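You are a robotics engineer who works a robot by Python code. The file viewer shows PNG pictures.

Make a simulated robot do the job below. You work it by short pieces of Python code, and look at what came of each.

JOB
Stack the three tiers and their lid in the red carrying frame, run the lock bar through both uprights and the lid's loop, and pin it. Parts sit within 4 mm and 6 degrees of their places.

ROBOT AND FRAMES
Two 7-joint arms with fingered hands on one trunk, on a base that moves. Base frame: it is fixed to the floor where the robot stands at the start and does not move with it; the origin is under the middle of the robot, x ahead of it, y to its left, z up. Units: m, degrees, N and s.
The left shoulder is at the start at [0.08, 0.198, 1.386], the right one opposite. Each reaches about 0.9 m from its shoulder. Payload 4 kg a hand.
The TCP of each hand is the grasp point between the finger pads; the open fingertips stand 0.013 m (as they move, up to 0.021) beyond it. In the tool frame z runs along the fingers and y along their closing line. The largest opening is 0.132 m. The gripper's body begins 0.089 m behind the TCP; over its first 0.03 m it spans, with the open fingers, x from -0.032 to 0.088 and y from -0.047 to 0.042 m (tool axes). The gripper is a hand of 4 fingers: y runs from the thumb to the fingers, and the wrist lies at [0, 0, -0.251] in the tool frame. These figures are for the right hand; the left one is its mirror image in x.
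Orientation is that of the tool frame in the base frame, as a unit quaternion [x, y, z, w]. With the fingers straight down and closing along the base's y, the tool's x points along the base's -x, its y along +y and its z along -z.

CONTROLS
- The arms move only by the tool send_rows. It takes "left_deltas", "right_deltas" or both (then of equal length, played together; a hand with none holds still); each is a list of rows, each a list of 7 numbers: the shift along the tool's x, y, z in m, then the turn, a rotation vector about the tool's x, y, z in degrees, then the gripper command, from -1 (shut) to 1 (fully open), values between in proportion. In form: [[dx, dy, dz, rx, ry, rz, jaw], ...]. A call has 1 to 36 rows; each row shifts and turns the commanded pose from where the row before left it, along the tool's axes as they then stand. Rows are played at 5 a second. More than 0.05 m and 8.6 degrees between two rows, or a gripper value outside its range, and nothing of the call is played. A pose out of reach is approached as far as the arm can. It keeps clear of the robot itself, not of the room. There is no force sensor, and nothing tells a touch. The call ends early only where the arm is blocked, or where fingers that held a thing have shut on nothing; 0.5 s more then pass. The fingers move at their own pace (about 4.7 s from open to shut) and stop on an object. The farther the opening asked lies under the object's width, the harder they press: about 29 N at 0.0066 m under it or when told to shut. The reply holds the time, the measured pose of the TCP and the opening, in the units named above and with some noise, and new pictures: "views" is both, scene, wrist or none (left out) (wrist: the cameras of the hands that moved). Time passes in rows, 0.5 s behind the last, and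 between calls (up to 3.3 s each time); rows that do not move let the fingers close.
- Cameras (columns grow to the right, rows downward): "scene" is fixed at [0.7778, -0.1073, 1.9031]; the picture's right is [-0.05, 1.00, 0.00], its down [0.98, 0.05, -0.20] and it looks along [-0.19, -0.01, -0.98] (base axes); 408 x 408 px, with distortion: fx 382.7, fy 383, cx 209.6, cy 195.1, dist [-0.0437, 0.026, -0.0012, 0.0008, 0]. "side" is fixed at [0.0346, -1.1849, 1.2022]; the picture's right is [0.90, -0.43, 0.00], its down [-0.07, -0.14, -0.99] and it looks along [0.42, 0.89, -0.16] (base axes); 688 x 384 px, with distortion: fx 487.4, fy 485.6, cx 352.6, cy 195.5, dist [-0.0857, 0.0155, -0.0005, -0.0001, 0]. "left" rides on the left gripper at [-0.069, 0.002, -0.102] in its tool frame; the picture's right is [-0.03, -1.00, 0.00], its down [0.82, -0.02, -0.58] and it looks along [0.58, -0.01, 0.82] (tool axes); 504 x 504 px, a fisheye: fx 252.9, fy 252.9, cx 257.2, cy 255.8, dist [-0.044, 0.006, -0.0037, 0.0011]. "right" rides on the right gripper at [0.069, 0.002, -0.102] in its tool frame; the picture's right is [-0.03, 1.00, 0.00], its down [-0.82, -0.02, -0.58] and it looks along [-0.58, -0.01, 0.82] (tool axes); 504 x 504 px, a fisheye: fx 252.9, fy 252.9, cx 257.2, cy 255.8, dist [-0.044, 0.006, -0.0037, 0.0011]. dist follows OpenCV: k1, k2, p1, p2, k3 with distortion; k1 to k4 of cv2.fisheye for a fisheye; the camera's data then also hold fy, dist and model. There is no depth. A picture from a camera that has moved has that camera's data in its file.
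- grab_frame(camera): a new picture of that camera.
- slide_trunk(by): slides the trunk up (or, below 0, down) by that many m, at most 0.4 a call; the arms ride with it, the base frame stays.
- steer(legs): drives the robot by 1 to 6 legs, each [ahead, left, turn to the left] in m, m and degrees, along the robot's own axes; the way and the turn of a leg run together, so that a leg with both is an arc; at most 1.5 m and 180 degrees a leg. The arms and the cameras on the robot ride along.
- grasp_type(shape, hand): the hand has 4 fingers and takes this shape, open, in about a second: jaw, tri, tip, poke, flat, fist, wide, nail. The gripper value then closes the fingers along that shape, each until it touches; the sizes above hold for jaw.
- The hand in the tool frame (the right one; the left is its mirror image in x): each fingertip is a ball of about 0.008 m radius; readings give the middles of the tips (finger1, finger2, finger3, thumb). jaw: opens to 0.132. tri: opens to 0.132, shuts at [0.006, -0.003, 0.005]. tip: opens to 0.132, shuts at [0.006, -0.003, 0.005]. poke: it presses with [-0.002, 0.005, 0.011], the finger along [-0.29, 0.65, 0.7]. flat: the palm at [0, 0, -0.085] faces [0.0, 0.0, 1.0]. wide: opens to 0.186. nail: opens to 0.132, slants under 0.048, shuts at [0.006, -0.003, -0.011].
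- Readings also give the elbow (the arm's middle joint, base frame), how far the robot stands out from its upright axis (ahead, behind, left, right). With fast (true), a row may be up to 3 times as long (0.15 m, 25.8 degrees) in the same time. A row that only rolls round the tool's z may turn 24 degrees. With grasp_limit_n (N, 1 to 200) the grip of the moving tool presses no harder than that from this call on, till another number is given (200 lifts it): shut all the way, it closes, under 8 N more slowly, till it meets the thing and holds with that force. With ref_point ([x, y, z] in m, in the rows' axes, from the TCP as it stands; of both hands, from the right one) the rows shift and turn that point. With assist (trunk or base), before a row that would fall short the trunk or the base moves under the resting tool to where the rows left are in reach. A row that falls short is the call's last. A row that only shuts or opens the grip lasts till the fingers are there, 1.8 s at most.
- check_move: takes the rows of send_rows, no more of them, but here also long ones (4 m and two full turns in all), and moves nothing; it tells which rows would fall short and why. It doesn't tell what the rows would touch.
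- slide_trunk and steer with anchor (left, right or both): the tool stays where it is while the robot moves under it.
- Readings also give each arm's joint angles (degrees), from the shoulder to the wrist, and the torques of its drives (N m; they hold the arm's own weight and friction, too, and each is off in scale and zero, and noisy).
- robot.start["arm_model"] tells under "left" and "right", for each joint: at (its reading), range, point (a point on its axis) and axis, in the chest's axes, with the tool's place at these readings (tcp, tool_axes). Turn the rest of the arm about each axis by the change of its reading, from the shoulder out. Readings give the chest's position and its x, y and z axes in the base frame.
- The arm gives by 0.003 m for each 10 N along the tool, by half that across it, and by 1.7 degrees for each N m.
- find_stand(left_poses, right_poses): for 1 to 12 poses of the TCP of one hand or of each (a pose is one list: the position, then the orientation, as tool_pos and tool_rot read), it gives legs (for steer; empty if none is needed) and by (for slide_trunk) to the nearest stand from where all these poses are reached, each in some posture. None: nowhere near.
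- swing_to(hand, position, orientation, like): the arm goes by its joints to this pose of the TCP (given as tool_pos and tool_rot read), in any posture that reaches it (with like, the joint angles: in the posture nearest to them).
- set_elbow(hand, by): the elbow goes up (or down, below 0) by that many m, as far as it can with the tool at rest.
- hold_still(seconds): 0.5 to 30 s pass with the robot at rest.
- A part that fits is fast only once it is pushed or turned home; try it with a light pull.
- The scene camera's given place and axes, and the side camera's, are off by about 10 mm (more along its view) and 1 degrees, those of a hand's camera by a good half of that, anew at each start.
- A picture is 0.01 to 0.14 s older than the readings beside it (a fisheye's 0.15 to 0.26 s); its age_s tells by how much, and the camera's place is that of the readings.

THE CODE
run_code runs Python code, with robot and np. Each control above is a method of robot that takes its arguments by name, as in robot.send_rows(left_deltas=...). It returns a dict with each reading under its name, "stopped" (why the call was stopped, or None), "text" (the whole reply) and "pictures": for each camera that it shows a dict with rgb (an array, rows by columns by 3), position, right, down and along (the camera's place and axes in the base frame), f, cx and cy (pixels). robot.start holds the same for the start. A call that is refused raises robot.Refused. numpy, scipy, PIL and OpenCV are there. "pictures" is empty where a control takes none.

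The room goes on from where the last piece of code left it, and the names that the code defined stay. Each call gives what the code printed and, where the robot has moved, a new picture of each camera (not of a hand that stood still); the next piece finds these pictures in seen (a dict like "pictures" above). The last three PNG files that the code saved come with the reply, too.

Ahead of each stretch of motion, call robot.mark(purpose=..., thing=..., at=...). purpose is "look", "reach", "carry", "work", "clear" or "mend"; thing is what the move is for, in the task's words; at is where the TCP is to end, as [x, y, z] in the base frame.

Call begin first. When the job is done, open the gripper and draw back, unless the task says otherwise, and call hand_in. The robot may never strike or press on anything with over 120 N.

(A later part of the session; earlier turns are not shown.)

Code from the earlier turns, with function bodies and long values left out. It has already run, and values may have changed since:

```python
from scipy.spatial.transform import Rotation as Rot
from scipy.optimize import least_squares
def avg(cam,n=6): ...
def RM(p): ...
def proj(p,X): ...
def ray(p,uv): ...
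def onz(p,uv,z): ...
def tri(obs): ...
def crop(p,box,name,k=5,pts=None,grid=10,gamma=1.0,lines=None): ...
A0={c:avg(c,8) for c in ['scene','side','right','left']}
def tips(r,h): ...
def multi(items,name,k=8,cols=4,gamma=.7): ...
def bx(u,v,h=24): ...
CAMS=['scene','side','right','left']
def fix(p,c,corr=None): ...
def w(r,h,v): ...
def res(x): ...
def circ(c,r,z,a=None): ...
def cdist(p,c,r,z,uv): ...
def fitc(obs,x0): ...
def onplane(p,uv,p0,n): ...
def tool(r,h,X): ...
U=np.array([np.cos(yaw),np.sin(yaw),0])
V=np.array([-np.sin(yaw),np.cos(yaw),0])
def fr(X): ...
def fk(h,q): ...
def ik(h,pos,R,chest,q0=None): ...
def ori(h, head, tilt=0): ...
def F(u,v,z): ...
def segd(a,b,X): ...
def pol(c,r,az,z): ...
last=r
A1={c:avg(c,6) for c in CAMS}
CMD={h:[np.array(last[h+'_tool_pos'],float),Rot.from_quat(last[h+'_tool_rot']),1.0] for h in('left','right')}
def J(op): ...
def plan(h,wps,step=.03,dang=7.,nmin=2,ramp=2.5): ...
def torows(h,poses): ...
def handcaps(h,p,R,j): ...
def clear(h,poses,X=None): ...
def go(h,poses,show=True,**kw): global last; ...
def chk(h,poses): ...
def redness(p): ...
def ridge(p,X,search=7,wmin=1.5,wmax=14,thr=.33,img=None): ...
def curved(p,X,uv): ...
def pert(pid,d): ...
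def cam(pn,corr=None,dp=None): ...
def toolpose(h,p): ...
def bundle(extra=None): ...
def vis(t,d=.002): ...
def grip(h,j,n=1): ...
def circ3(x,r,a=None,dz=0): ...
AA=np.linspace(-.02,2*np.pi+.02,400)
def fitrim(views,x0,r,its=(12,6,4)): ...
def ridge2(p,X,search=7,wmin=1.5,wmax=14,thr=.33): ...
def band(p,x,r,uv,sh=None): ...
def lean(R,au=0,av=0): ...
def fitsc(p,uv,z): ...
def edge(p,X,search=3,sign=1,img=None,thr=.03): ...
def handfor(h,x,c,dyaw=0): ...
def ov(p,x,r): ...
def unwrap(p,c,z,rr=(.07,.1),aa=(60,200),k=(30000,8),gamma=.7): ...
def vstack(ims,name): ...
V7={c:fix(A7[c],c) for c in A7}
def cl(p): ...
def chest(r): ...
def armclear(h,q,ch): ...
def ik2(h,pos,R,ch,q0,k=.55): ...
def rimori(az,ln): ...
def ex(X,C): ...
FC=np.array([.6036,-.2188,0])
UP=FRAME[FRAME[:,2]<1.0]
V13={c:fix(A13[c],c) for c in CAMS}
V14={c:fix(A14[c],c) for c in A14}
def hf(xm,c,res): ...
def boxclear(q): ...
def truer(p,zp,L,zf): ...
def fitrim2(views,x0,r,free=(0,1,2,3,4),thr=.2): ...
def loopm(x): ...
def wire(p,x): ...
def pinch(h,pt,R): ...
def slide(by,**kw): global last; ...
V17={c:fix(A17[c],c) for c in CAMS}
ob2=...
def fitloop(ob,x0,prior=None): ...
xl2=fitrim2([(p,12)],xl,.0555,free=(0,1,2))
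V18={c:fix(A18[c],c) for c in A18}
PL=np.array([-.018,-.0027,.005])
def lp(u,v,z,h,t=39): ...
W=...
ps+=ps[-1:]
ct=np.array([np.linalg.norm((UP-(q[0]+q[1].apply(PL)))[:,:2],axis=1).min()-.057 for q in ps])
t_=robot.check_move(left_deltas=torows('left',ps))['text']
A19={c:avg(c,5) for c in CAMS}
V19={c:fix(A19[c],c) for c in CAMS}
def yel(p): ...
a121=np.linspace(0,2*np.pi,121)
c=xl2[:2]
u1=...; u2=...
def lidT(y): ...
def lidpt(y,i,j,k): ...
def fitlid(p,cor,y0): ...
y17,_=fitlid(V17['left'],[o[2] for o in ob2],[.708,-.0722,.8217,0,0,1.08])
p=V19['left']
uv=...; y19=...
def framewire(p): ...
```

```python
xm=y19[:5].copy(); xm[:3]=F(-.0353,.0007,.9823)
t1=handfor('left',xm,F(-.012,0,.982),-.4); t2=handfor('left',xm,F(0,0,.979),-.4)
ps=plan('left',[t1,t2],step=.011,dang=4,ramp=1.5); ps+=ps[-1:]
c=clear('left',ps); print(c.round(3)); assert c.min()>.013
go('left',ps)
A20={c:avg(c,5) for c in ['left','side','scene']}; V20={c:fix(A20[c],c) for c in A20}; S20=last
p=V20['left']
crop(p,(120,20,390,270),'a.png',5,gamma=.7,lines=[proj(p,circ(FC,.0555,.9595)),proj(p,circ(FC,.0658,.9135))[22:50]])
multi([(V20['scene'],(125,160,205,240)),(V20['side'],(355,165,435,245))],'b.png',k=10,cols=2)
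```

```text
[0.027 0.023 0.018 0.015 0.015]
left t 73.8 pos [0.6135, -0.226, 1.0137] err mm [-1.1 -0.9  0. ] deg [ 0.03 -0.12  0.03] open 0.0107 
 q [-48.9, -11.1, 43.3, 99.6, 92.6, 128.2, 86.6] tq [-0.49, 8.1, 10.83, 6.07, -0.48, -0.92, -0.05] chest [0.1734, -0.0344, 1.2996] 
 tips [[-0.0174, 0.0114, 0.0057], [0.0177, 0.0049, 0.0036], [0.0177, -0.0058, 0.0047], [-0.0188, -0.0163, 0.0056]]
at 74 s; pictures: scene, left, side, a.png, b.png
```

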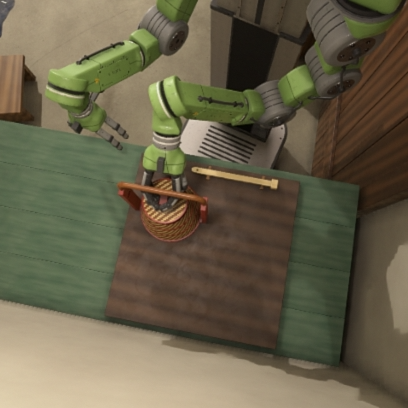

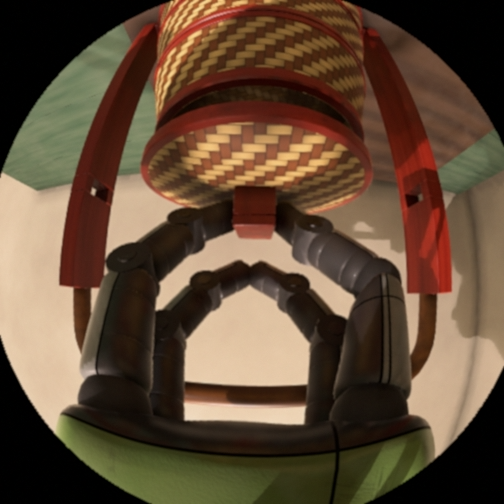

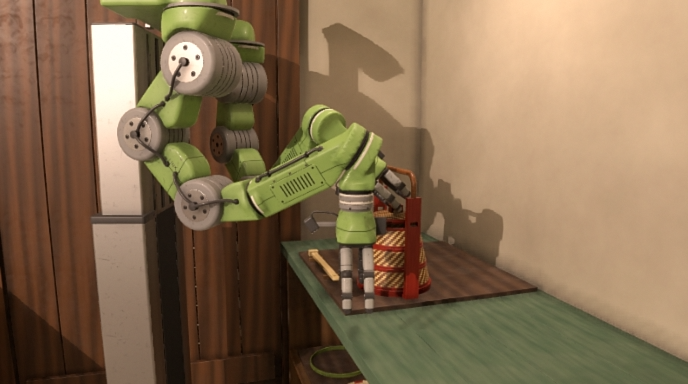

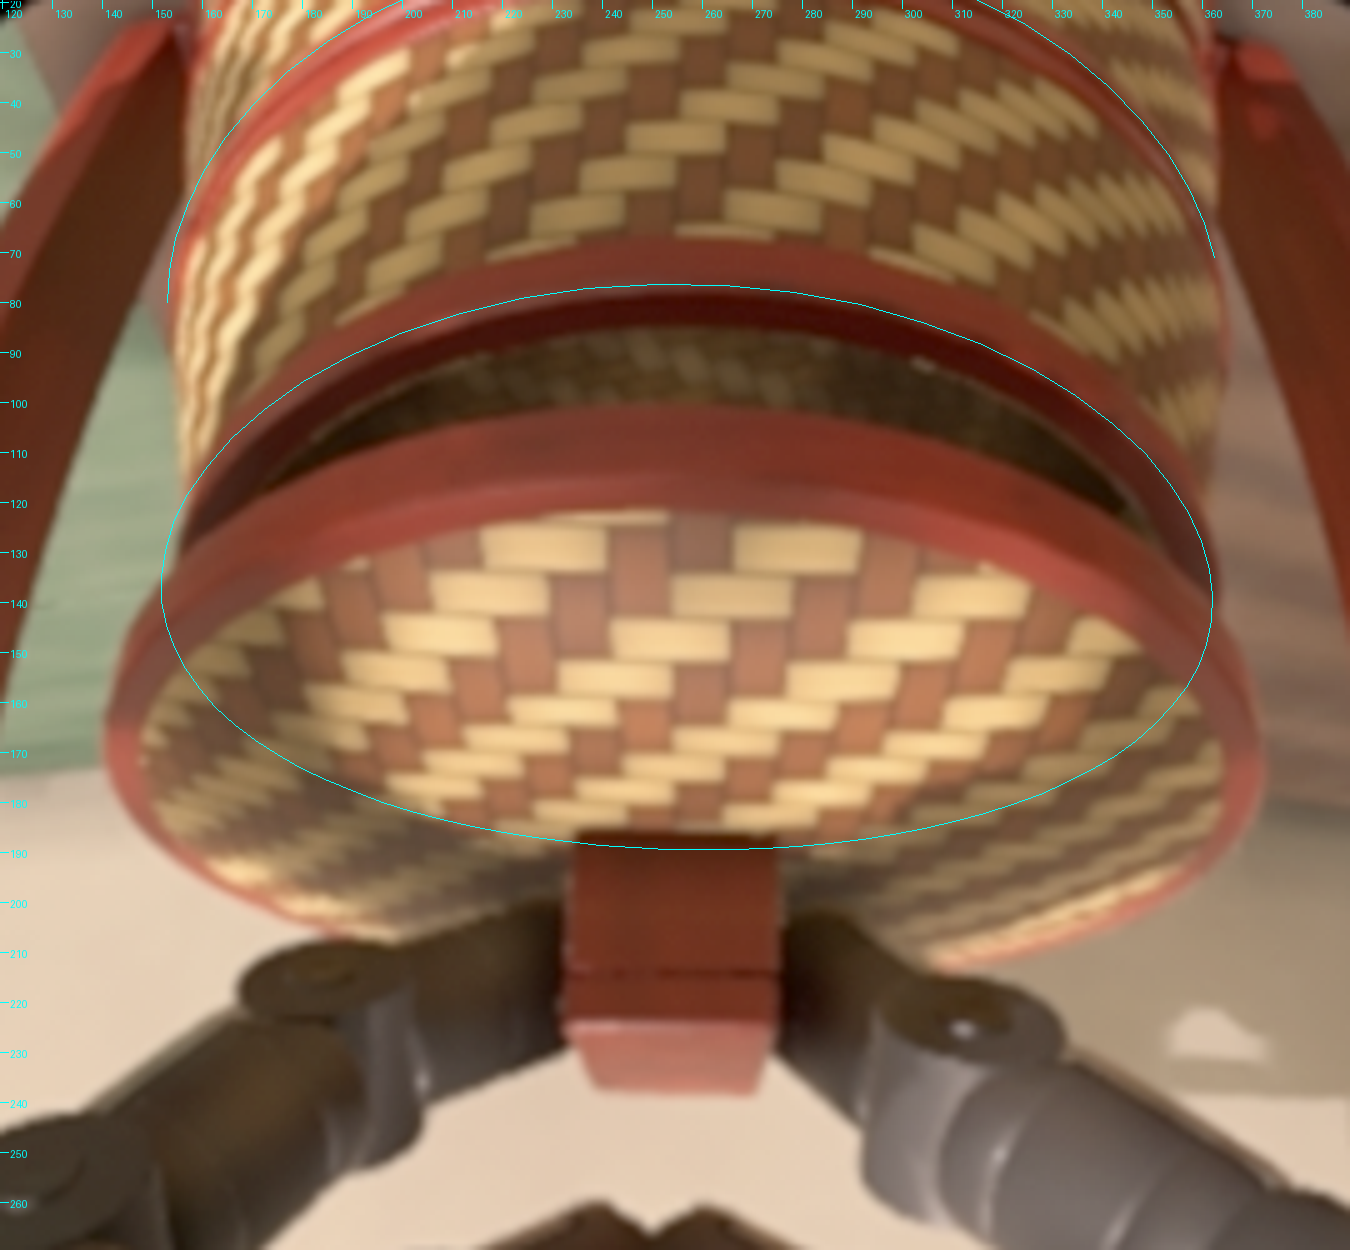

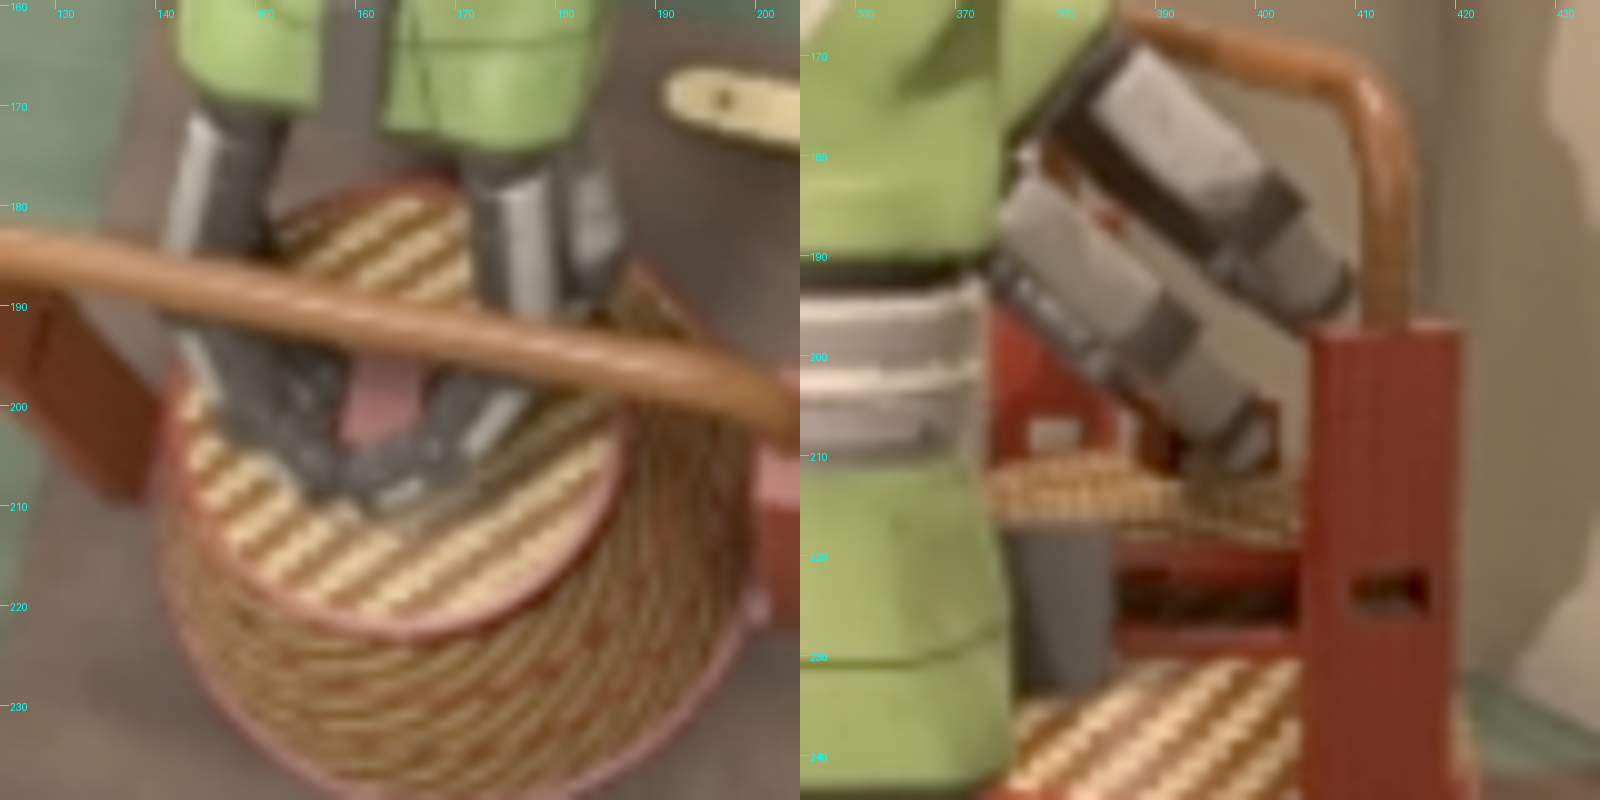

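```python
p=V20['left']
multi([(p,bx(98,192,20)),(p,bx(416,197,20)),(p,bx(76,284,20)),(p,bx(436,290,20)),(V19['left'],bx(122,210,20)),(V19['left'],bx(386,218,20)),(V17['left'],bx(183,384,20)),(V19['left'],bx(412,292,20))],'a.png',k=10,cols=4,gamma=.6)
y20,uv=fitlid(p,[(231.8,223.5),(275,224),(237.8,238),(270.5,238.6),(234.3,185.7),(274.8,186.3)],[*F(0,0,.979),0,0,3.0])
_=fitrim2([(V20['scene'],4.5)],y20[:5],.055,free=(0,1))
_=fitrim2([(V17['scene'],4.5)],[*F(0,0,.957),0,0],.0532,free=(0,1))
```

```text
lid [-0.0012 -0.0002  0.9806] tilt U,V [0.27 0.42] yaw 172.7 [ 2.4 -0.8 -0.6 -0.2  0.9 -1.3 -0.2 -1.1  1.5 -1.5  0.  -1.2] 0.28 74
[0.0016 0.     0.9806] [0.27 0.42] 0.42 [60]
[0.0008 0.0004 0.957 ] [0. 0.] 0.23 [85]
at 74 s; pictures: a.png
```

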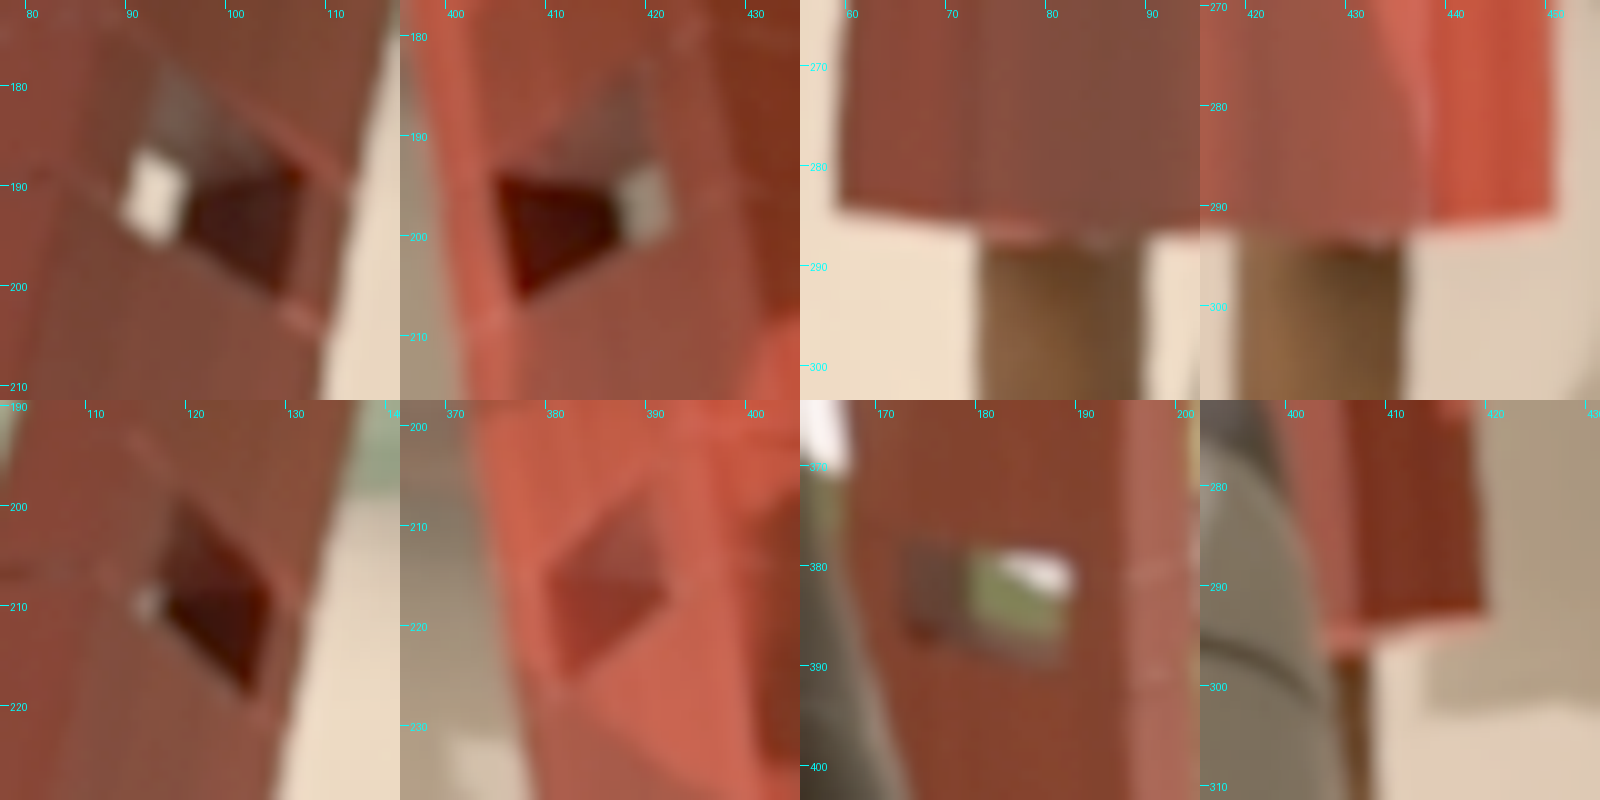

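```python
FV={'20':V20['left'],'19':V19['left'],'17':V17['left'],'sd':cam('side'),'sc':cam('scene')}
# (view, side, face 0 inner 1 outer, u sign, kind lo/hi/top, uv)
FO=[('20',-1,0,-1,'lo',(93.8,177)),('20',-1,0,1,'lo',(108,188.3)),('20',-1,0,1,'hi',(105,202)),('20',-1,0,-1,'hi',(89.5,192.7)),('20',-1,1,1,'lo',(96.3,189.3)),
('20',1,0,-1,'lo',(419.8,182)),('20',1,0,1,'lo',(404.8,193.5)),('20',1,0,1,'hi',(407.2,207)),('20',1,0,-1,'hi',(423,198.7)),('20',1,1,1,'lo',(417,194.5)),
('20',-1,1,-1,'top',(58.7,284.3)),('20',1,1,-1,'top',(451.3,291.5)),('20',1,0,-1,'top',(438.5,293)),
('19',-1,0,-1,'lo',(119.3,198)),('19',-1,0,1,'lo',(128.8,208)),('19',-1,0,1,'hi',(126.7,220)),('19',-1,0,-1,'hi',(115,210.7)),
('19',1,0,-1,'lo',(390.3,205)),('19',1,0,1,'lo',(379.6,215)),('19',1,0,1,'hi',(381.6,226.7)),('19',1,0,-1,'hi',(393,217.8)),('19',1,1,-1,'top',(420.3,293.3)),('19',-1,1,-1,'top',(84.6,285)),
('17',1,1,-1,'lo',(172.5,377)),('17',1,1,1,'lo',(189.8,379.5)),('17',1,1,1,'hi',(189,390.7)),('17',1,1,-1,'hi',(172.3,387)),
('sd',-1,1,-1,'hi',(409.4,221.6)),('sd',-1,1,1,'hi',(417.5,221.4)),('sd',-1,1,-1,'lo',(409.4,226.2)),('sd',-1,1,1,'lo',(417.4,225.8)),('sd',-1,1,1,'top',(420.9,197.6)),
('sd',1,0,-1,'hi',(377.2,206)),('sd',1,0,1,'hi',(384,206)),('sd',1,0,-1,'lo',(377.2,210)),('sd',1,0,1,'lo',(384,210)),('sd',1,0,1,'top',(386.7,185.7)),
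('sc',1,0,1,'top',(200.3,209.3)),('sc',1,1,1,'top',(204.8,210.2)),('sc',1,1,-1,'top',(207,197.2)),('sc',-1,1,1,'top',(117.5,194.3)),('sc',-1,0,1,'top',(122.3,195))]
def fpt(x,s,f,us,k):
    u=us*(x[5] if k=='top' else x[6]); v=s*x[3+f]; z={'top':x[7],'lo':x[8],'hi':x[9]}[k]
    return F(x[0]+u-v*x[2],x[1]+v+u*x[2],z)
def shift(p,d):
    q=dict(p); R=Rot.from_rotvec(d[3:]); q['position']=p['position']+d[0]*U+d[1]*V+[0,0,d[2]]
    for k in('right','down','along'): q[k]=R.apply(p[k])
    return q
def fitframe():
    ks=list(FV)
    def f(x):
        Q={k:shift(FV[k],x[10+6*i:16+6*i]) for i,k in enumerate(ks)}
        return np.r_[np.concatenate([(proj(Q[o[0]],fpt(x,*o[1:5]))[0]-o[5])/.5 for o in FO]),(x[10:].reshape(-1,6)/([.001]*3+[.002]*3)).ravel()]
    s=least_squares(f,np.r_[0,0,0,.092,.104,.016,.0093,1.0355,.974,.984,np.zeros(6*len(ks))],x_scale=.001); print(s.x[:10],s.fun.std())
    D={k:s.x[10+6*i:16+6*i] for i,k in enumerate(ks)}
    for k in ks: print(k,D[k])
    return s.x[:10],D
FX,FD=fitframe()
p=shift(V20['left'],FD['20'])
y20,uv=fitlid(p,[(231.8,223.5),(275,224),(237.8,238),(270.5,238.6),(234.3,185.7),(274.8,186.3)],y20)
uv=edge(p,circ(FC,.0565,.954,np.linspace(1.6,4.4,60)),search=4,sign=1,img=yel(p),thr=.04)
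for z in(.953,.954,.955):
    s=least_squares(lambda y:curved(p,circ(y[:2],y[2],z,AA),uv),[*FC[:2],.0565],x_scale=.001,loss='cauchy',f_scale=.5); print(z,len(uv),fr([*s.x[:2],0]),s.x[2],np.median(abs(s.fun)))
```

```text
[-0.      0.0002  0.0069  0.0925  0.103   0.0162  0.009   1.0344  0.9731  0.9828] 0.5582431065124653
20 [ 0.0003  0.0002 -0.      0.0009  0.     -0.0009]
19 [-0.0002 -0.0002  0.0001  0.0021  0.0003 -0.0002]
17 [-0.0002 -0.0002 -0.0002  0.0002 -0.0003  0.0002]
sd [ 0.      0.      0.0001 -0.0005 -0.      0.0006]
sc [ 0.      0.0003  0.      0.0009 -0.0002  0.0001]
lid [-0.001  -0.0001  0.9805] tilt U,V [0.31 0.42] yaw 172.6 [ 2.4 -0.8 -0.5 -0.2  1.  -1.3 -0.2 -1.1  1.5 -1.5  0.  -1.2] 0.25 74
0.953 50 [[0.0021 0.0009 0.    ]] 0.056872243235210736 0.6515807012838104
0.954 50 [[0.0006 0.0009 0.    ]] 0.056132970403098274 0.6515900665377294
0.955 50 [[-0.001   0.0009  0.    ]] 0.05539369459632668 0.6515979864269839
at 74 s; pictures: none, as the robot has not moved
```

```python
xm=np.r_[F(-.0004,-.0006,.9805),np.radians(.2)*U[:2]+np.radians(.4)*V[:2]]
ps=plan('left',[handfor('left',xm,F(0,0,.975)),handfor('left',xm,F(0,0,.9662))],step=.005,ramp=1.5); ps+=ps[-1:]
go('left',ps)
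A21={c:avg(c,5) for c in ['left','side','scene']}; V21={c:fix(A21[c],c) for c in A21}; S21=last
p=V21['left']
crop(p,(120,20,390,270),'a.png',5,gamma=.7)
multi([(V21['scene'],(125,160,205,240)),(V21['side'],(355,175,435,255))],'b.png',k=10,cols=2)
```

```text
left t 74.9 pos [0.6133, -0.2246, 0.9998] err mm [-1.6 -0.2  0.3] deg [-0.22 -0.23 -0.05] open 0.0107 
 q [-49.0, -11.7, 40.4, 100.8, 94.8, 124.6, 90.6] tq [-0.52, 8.21, 11.12, 6.04, -0.51, -0.82, -0.11] chest [0.1732, -0.0343, 1.2996] 
 tips [[-0.0174, 0.0114, 0.0057], [0.0177, 0.0049, 0.0036], [0.0177, -0.0058, 0.0047], [-0.0188, -0.0163, 0.0056]]
at 75 s; pictures: scene, left, side, a.png, b.png
```

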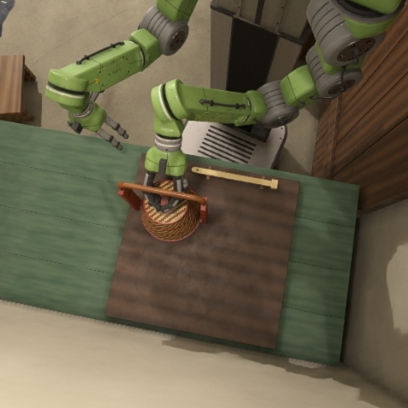

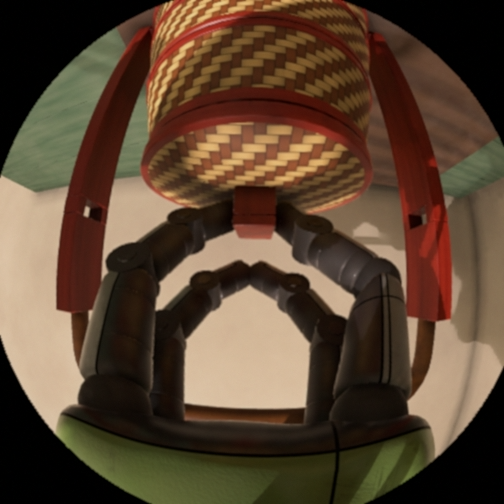

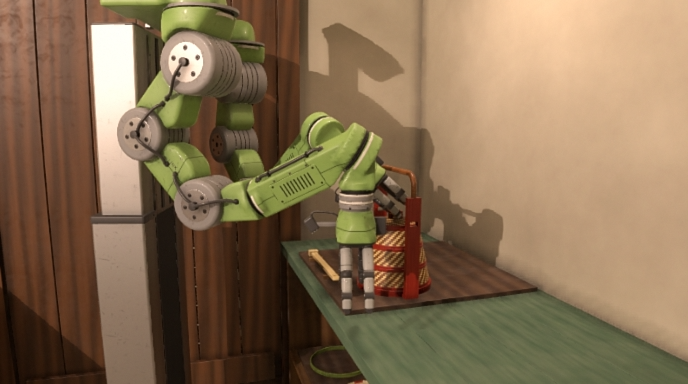

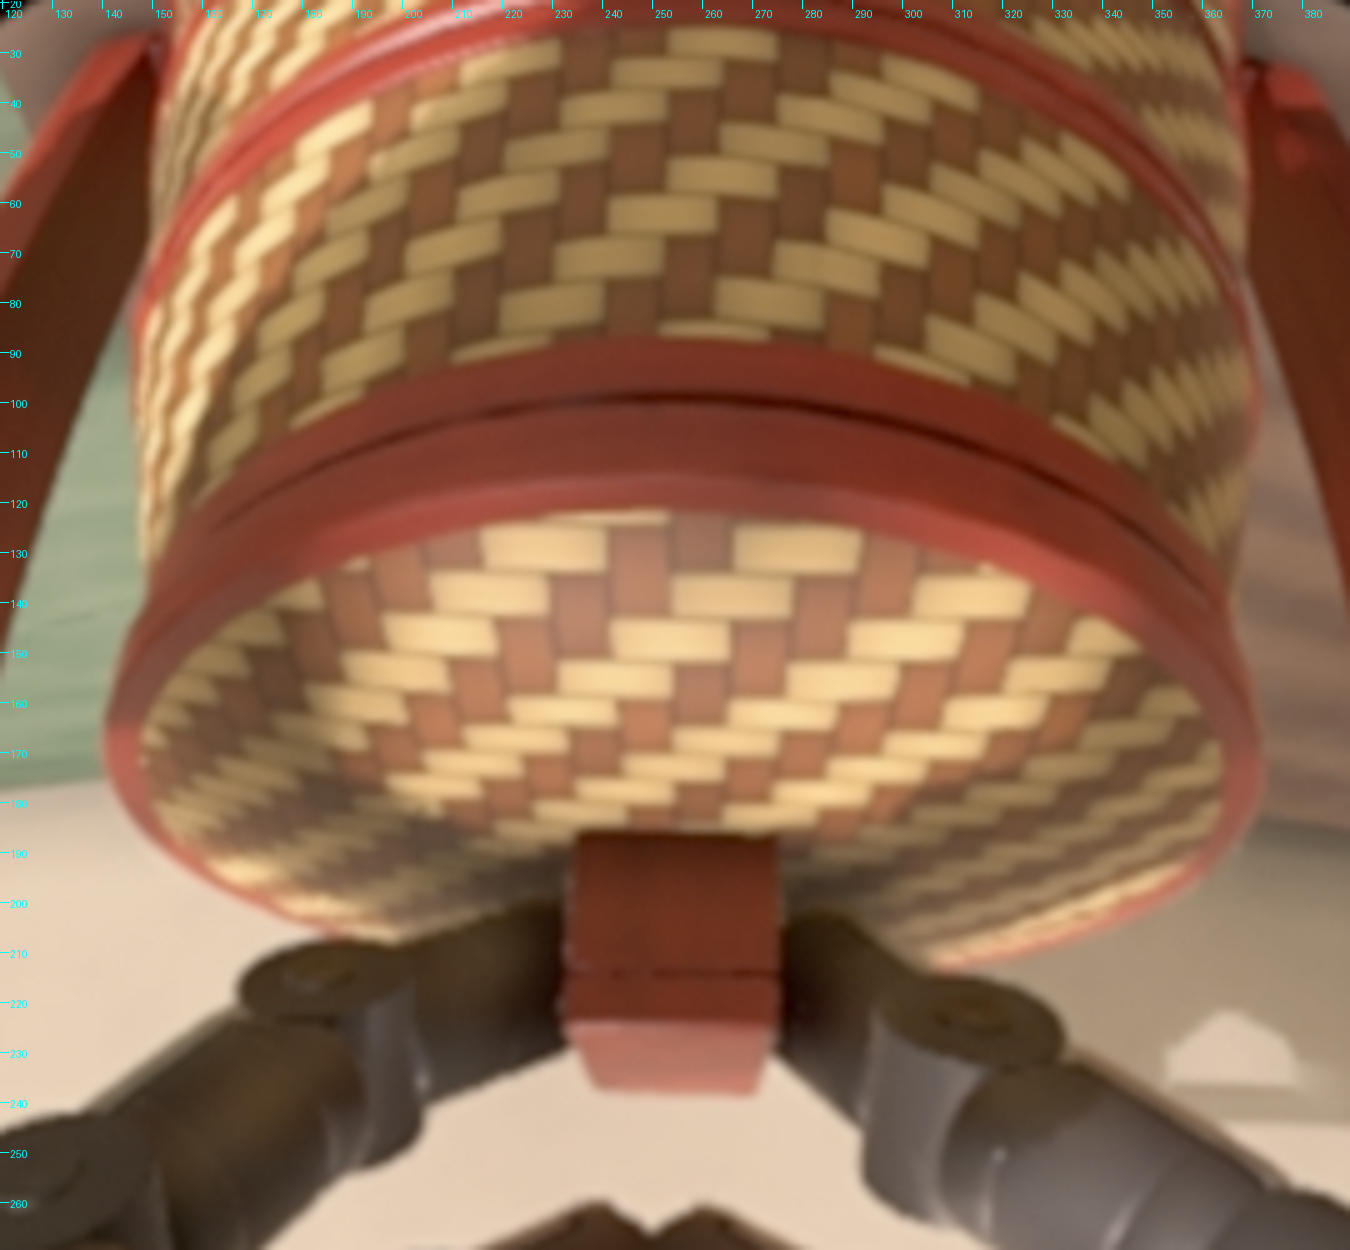

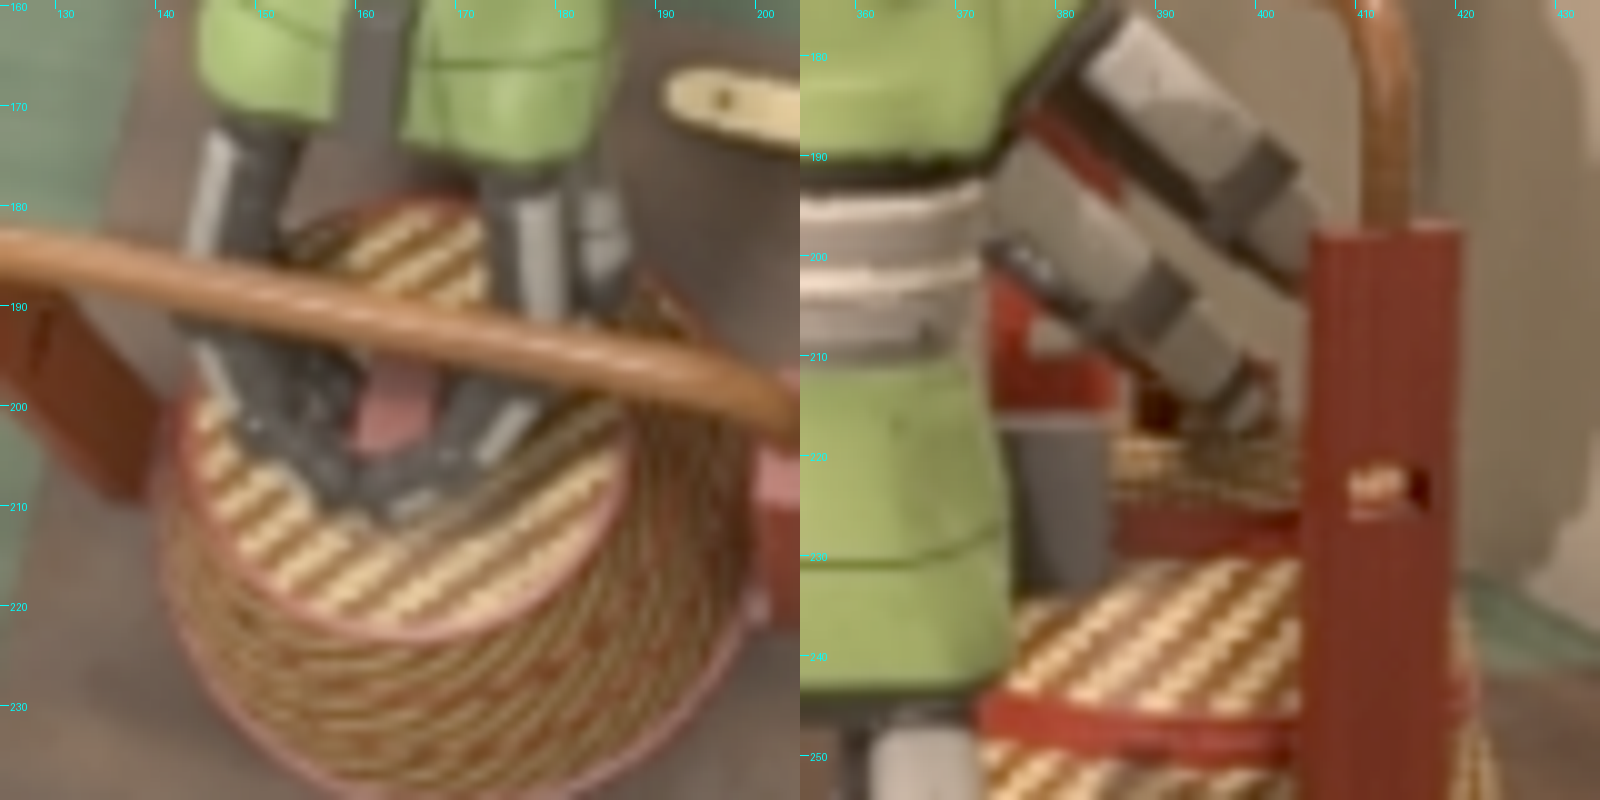

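```python
multi([(V7['left'],bx(148,152,30)),(V7['left'],(112,60,192,120)),(V14['left'],bx(150,225,30)),(V13['left'],bx(163,205,30)),(V14['left'],bx(200,385,30)),(A1['right'],bx(474,168,30))],'a.png',k=7,cols=3,gamma=1.2)
multi([(A0['side'],bx(332,273,12)),(A0['side'],bx(313,255,12)),(A0['right'],bx(360,258,14)),(A1['left'],bx(313,152,14)),(A0['left'],bx(440,65,14)),(A1['left'],bx(124,199,14))],'b.png',k=18,cols=3,gamma=2.0)
```

```text
at 75 s; pictures: a.png, b.png
```

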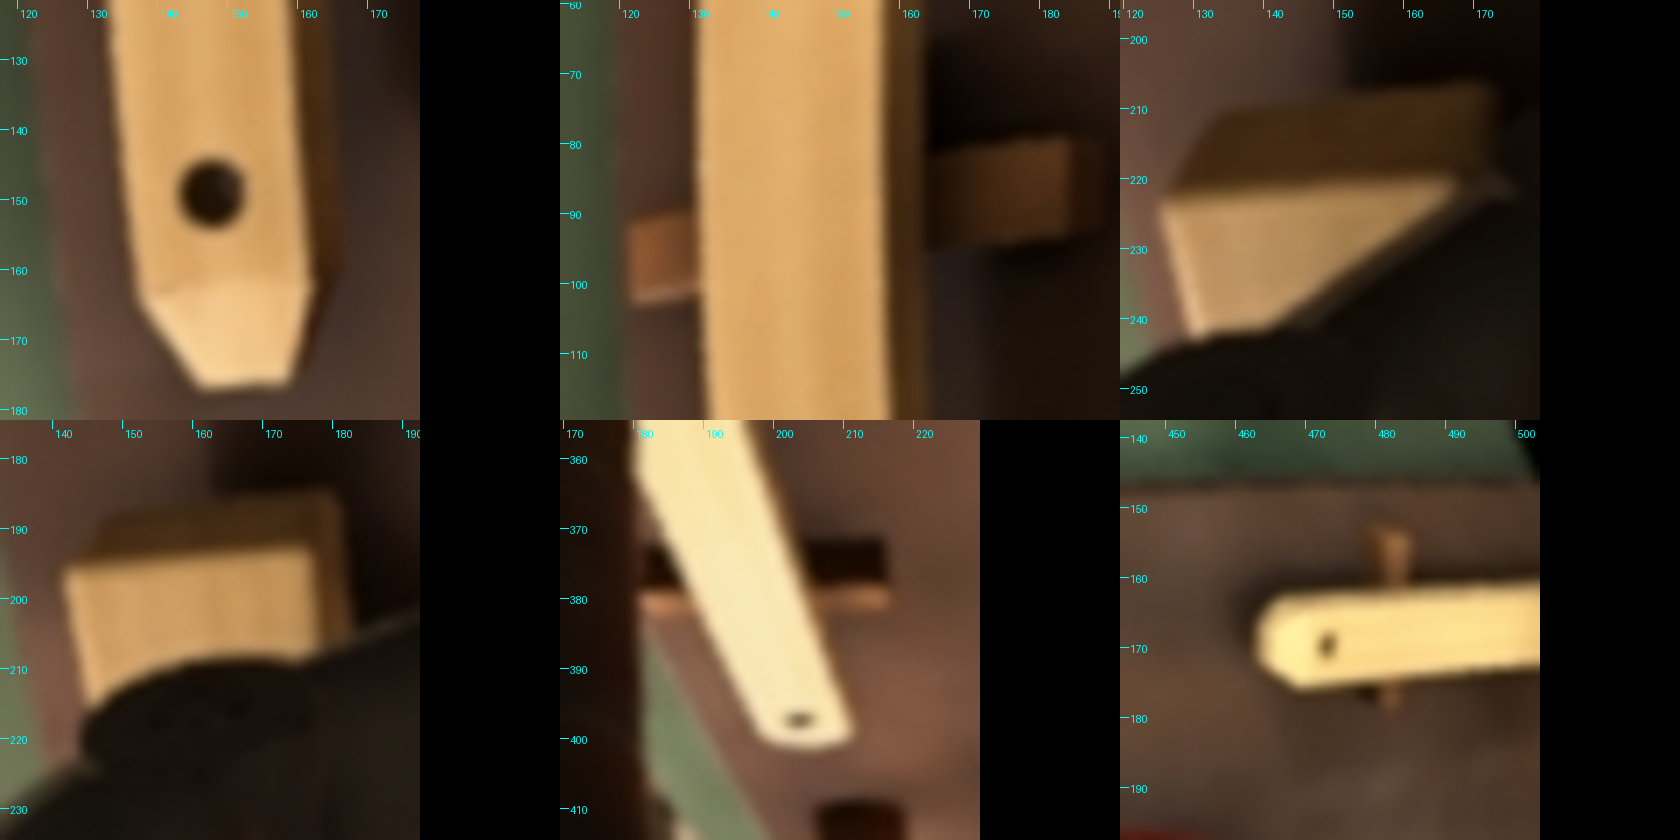

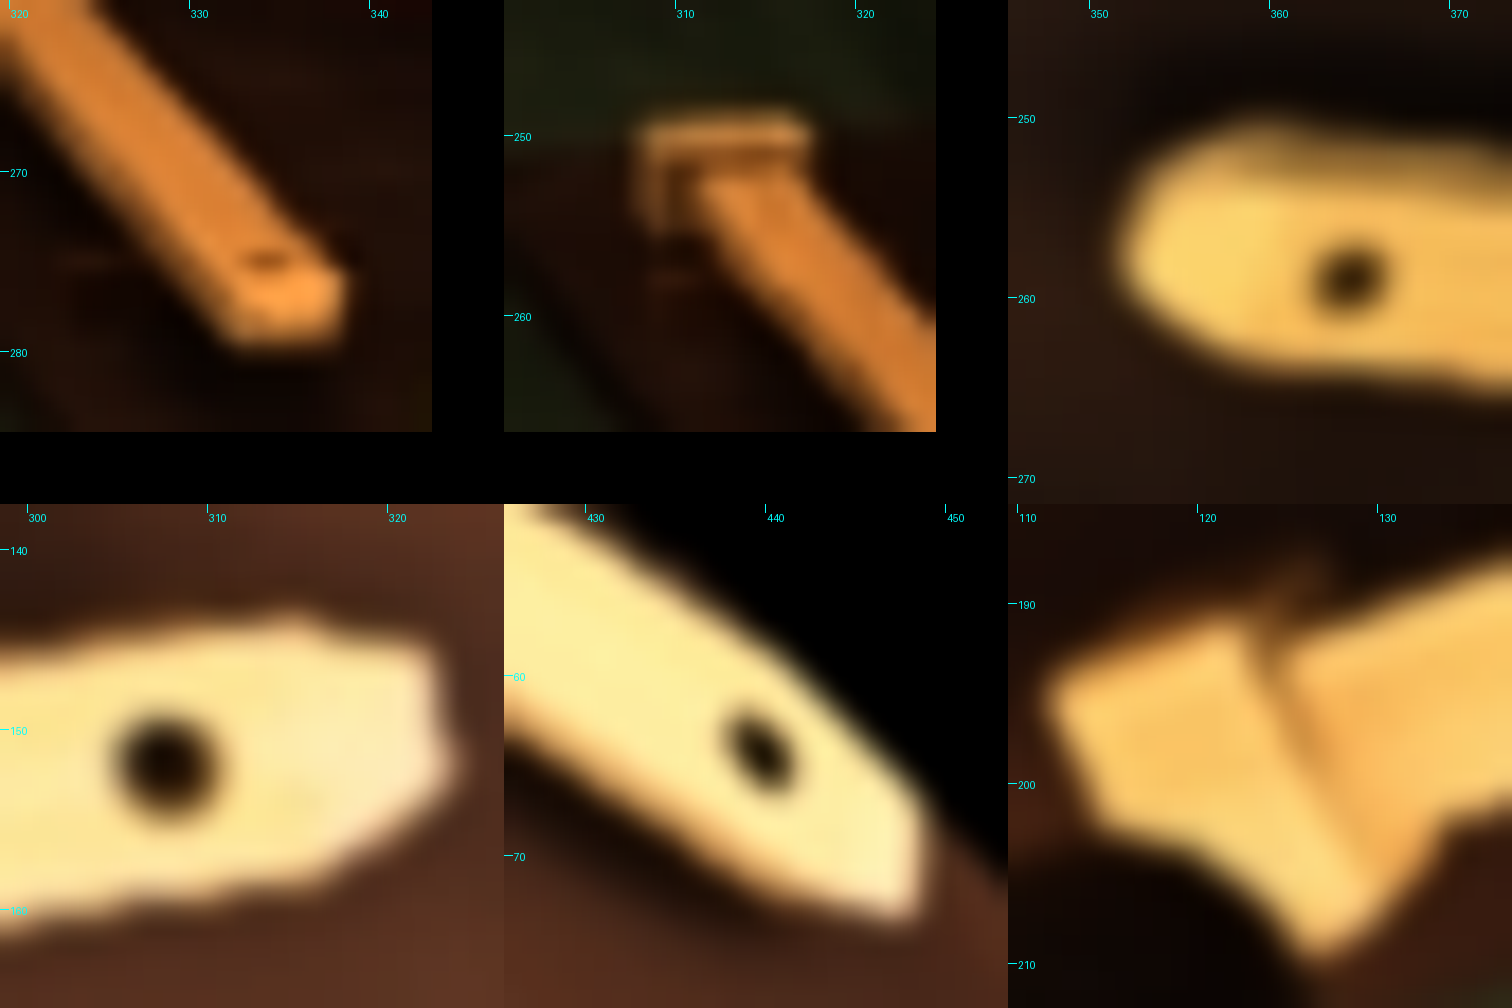

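```python
BV={'7':V7['left'],'13':V13['left'],'14':V14['left'],'l1':cam('l1'),'sc':cam('scene'),'sd':cam('side'),'l0':cam('left'),'r0':cam('right')}
BO=[('7','hole',0,1,(147.8,149)),('7','tap',-1,1,(137.2,163.3)),('7','tap',1,1,(162.3,161.8)),('7','tap',1,-1,(167,159.5)),('7','tip',-1,1,(146,177)),('7','tip',1,1,(158.7,176.3)),
('13','ho',-1,1,(141.3,195.6)),('13','ho',1,1,(177,192.8)),('13','ho',-1,-1,(147,188.3)),('13','ho',1,-1,(180.7,184.3)),
('14','ho',-1,1,(125.2,223)),('14','ho',1,1,(167.7,219.7)),('14','ho',-1,-1,(133,210.8)),('14','ho',1,-1,(172.5,205.8)),('14','hole',0,1,(203.6,397.4)),
('l1','hole',0,1,(307.7,152)),('l1','ho',1,1,(111.3,194.5)),('l1','hi',1,1,(122.3,190.8)),('l1','tip',1,1,(322.3,145.3)),('l1','tip',-1,1,(323.8,152.8)),
('sc','hole',0,1,(196.9,169.4)),('sc','ho',-1,1,(277.8,179.3)),('sc','ho',1,1,(276.4,188.4)),('sc','hi',-1,1,(271.6,178.2)),('sc','hi',1,1,(270.2,187.4)),('sd','hole',0,1,(334.4,274.8)),('l0','hole',0,1,(439.7,64.2)),('r0','hole',0,1,(364.5,258.9))]
def bloc(d,k,a,b):
    A,B_,sh,st,se,hl,ha,hb=d
    return {'hole':(0,-sh,B_),'tap':(a*A,-st,b*B_),'tip':(a*A/2,-se,b*B_/2),'ho':(a*ha,hl,b*hb),'hi':(a*ha,0,b*hb)}[k]
def bpt(x,l): return F(*(np.array(x[:3])+Rot.from_euler('z',x[3]).apply(l)))
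ks=list(BV)
def f(x):
    Q={k:shift(BV[k],x[12+6*i:18+6*i]) for i,k in enumerate(ks)}
    return np.r_[np.concatenate([(proj(Q[o[0]],bpt(x,bloc(x[4:12],*o[1:4])))[0]-o[4])/.5 for o in BO]),(x[12:].reshape(-1,6)/([.001]*3+[.002]*3)).ravel()]
s=least_squares(f,np.r_[-.132,.268,.8235,0,.008,.004,.219,.228,.237,.018,.013,.007,np.zeros(6*len(ks))],x_scale=.001,loss='soft_l1'); print(s.x[:4],s.x[4:12],s.fun.std()); print(s.x[12:].reshape(-1,6)); BX=s.x[:4];BD=s.x[4:12]
print('rest',fr(onz(cam('l1'),[(137,176),(143,173.5),(148.5,205),(155,202.5)],.8195)))
```

```text
[-0.1322  0.2682  0.8248  0.0024] [0.0082 0.0032 0.2176 0.2258 0.2348 0.0185 0.0123 0.0077] 0.5076651594100253
[[ 0.0008 -0.0006 -0.0001 -0.0002 -0.0002  0.0004]
 [-0.0009  0.0001 -0.0003  0.0002  0.0004 -0.0001]
 [-0.     -0.0001 -0.0002  0.0012 -0.0001 -0.    ]
 [-0.0002  0.0002  0.0003  0.0002  0.0003 -0.0012]
 [-0.      0.0001  0.      0.0007 -0.0001 -0.0001]
 [ 0.     -0.      0.      0.     -0.0001 -0.0002]
 [ 0.0001 -0.0001  0.0001 -0.0002 -0.0002  0.0001]
 [ 0.0001  0.0003  0.0002  0.0004 -0.0003  0.0001]]
rest [[-0.1121  0.2478  0.8195]
 [-0.1118  0.2387  0.8195]
 [-0.153   0.2483  0.8195]
 [-0.1524  0.2381  0.8195]]
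at 75 s; pictures: none, as the robot has not moved
```

```python
K=list(CMD['left']); p0,R0,_=K
RB=ori('left',-97.66); gb=F(-.1322,.2682-.0285,.8298)+[.0005,-.0007,0]
op=[(p0,R0,J(.036))]; CMD['left'][2]=J(.036)
up=plan('left',[(p0-.045*U+[0,0,.014],None,None)],step=.02,ramp=1.5); CMD['left']=list(up[-1])
ps=plan('left',[(F(-.10,.03,1.0),ori('left',-26,33),None),(F(-.135,.12,.95),ori('left',-60,16),None),(F(-.133,.21,.895),ori('left',-88,3),None),(gb+[0,0,.03],RB,None)],step=.03,dang=7.5); ps+=ps[-1:]
CMD['left']=K
STACK=np.vstack([circ(FC,r_,z)[::3] for r_,z in[(.088,.822),(.076,.868),(.066,.913),(.056,.96),(.03,.97),(.012,.99)]])
c=clear('left',op+up+ps); c2=clear('left',ps,STACK); print(c.round(3),c2.round(3)); t_=robot.check_move(left_deltas=torows('left',op+up+ps+[(gb,RB,0)]))['text']; print(t_); assert c.min()>.012 and c2.min()>.008 and t_.startswith('every')
robot.mark(purpose='clear',thing='the lid',at=list(map(float,up[-1][0])))
go('left',op+up)
A22={c:avg(c,3) for c in ['left']}; S22=last
robot.mark(purpose='reach',thing='the lock bar',at=list(map(float,gb)))
go('left',ps)
A23={c:avg(c,5) for c in CAMS}; V23={c:fix(A23[c],c) for c in CAMS}; S23=last
def barwire(p,T):
    A,B_,sh,st,se,hl,ha,hb=BD; L=[]
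    for b in(1,-1):
        for a in(1,-1): L.append([(a*A,-t,b*B_) for t in np.linspace(0,st,24)]+[(a*A/2,-se,b*B_/2),(-a*A/2,-se,b*B_/2)])
        L.append([(ha,0,b*hb),(ha,hl,b*hb),(-ha,hl,b*hb),(-ha,0,b*hb),(ha,0,b*hb)])
    return [proj(p,[T(l) for l in K_]) for K_ in L]
crop(V23['left'],(180,140,330,425),'a.png',5,gamma=1,lines=barwire(V23['left'],lambda l:bpt(BX,l)))
multi([(V23['scene'],(125,160,205,240)),(V23['side'],(355,175,435,255))],'b.png',k=10,cols=2)
crop(A22['left'],(90,60,420,300),'c.png',4,gamma=.7)
```

```text
[0.026 0.03  0.036 0.044 0.048 0.055 0.057 0.06  0.062 0.062 0.063 0.067 0.072 0.077 0.083 0.09  0.1   0.108 0.116 0.123 0.127 0.127] [0.025 0.029 0.043 0.044 0.048 0.054 0.064 0.076 0.087 0.096 0.108 0.121 0.132 0.143 0.147 0.15  0.15 ]
every row is in reach
left fingertips at the last pose, as now bent (base frame): [[0.496, 0.055, 0.824], [0.497, 0.019, 0.825], [0.508, 0.017, 0.825], [0.523, 0.053, 0.824]]
left t 77.4 pos [0.5683, -0.2169, 1.014] err mm [-2.   1.4  0.5] deg [-0.18 -0.44  0.1 ] open 0.0369 
 q [-56.2, -16.2, 45.3, 102.8, 85.0, 133.5, 87.3] tq [-0.47, 7.07, 10.69, 5.63, -0.55, -0.68, -0.12] chest [0.1729, -0.0342, 1.2995] 
 tips [[-0.0179, 0.0264, 0.0052], [0.0187, 0.0265, 0.0043], [0.018, -0.0265, 0.0053], [-0.019, -0.0257, 0.0052]]
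left t 81.6 pos [0.5051, 0.0352, 0.8591] err mm [-0.6 -0.7 -0.7] deg [-0.36 -0.46  0.44] open 0.0369 
 q [-2.4, -58.2, 60.9, 107.2, 125.6, 140.9, -37.6] tq [-0.8, 0.43, 8.11, 5.96, 0.15, -0.12, -0.05] chest [0.1718, -0.0333, 1.2946] 
 tips [[-0.0179, 0.0264, 0.0052], [0.0187, 0.0265, 0.0043], [0.018, -0.0265, 0.0053], [-0.019, -0.0257, 0.0052]]
at 82 s; pictures: scene, left, side, a.png, b.png, c.png
```

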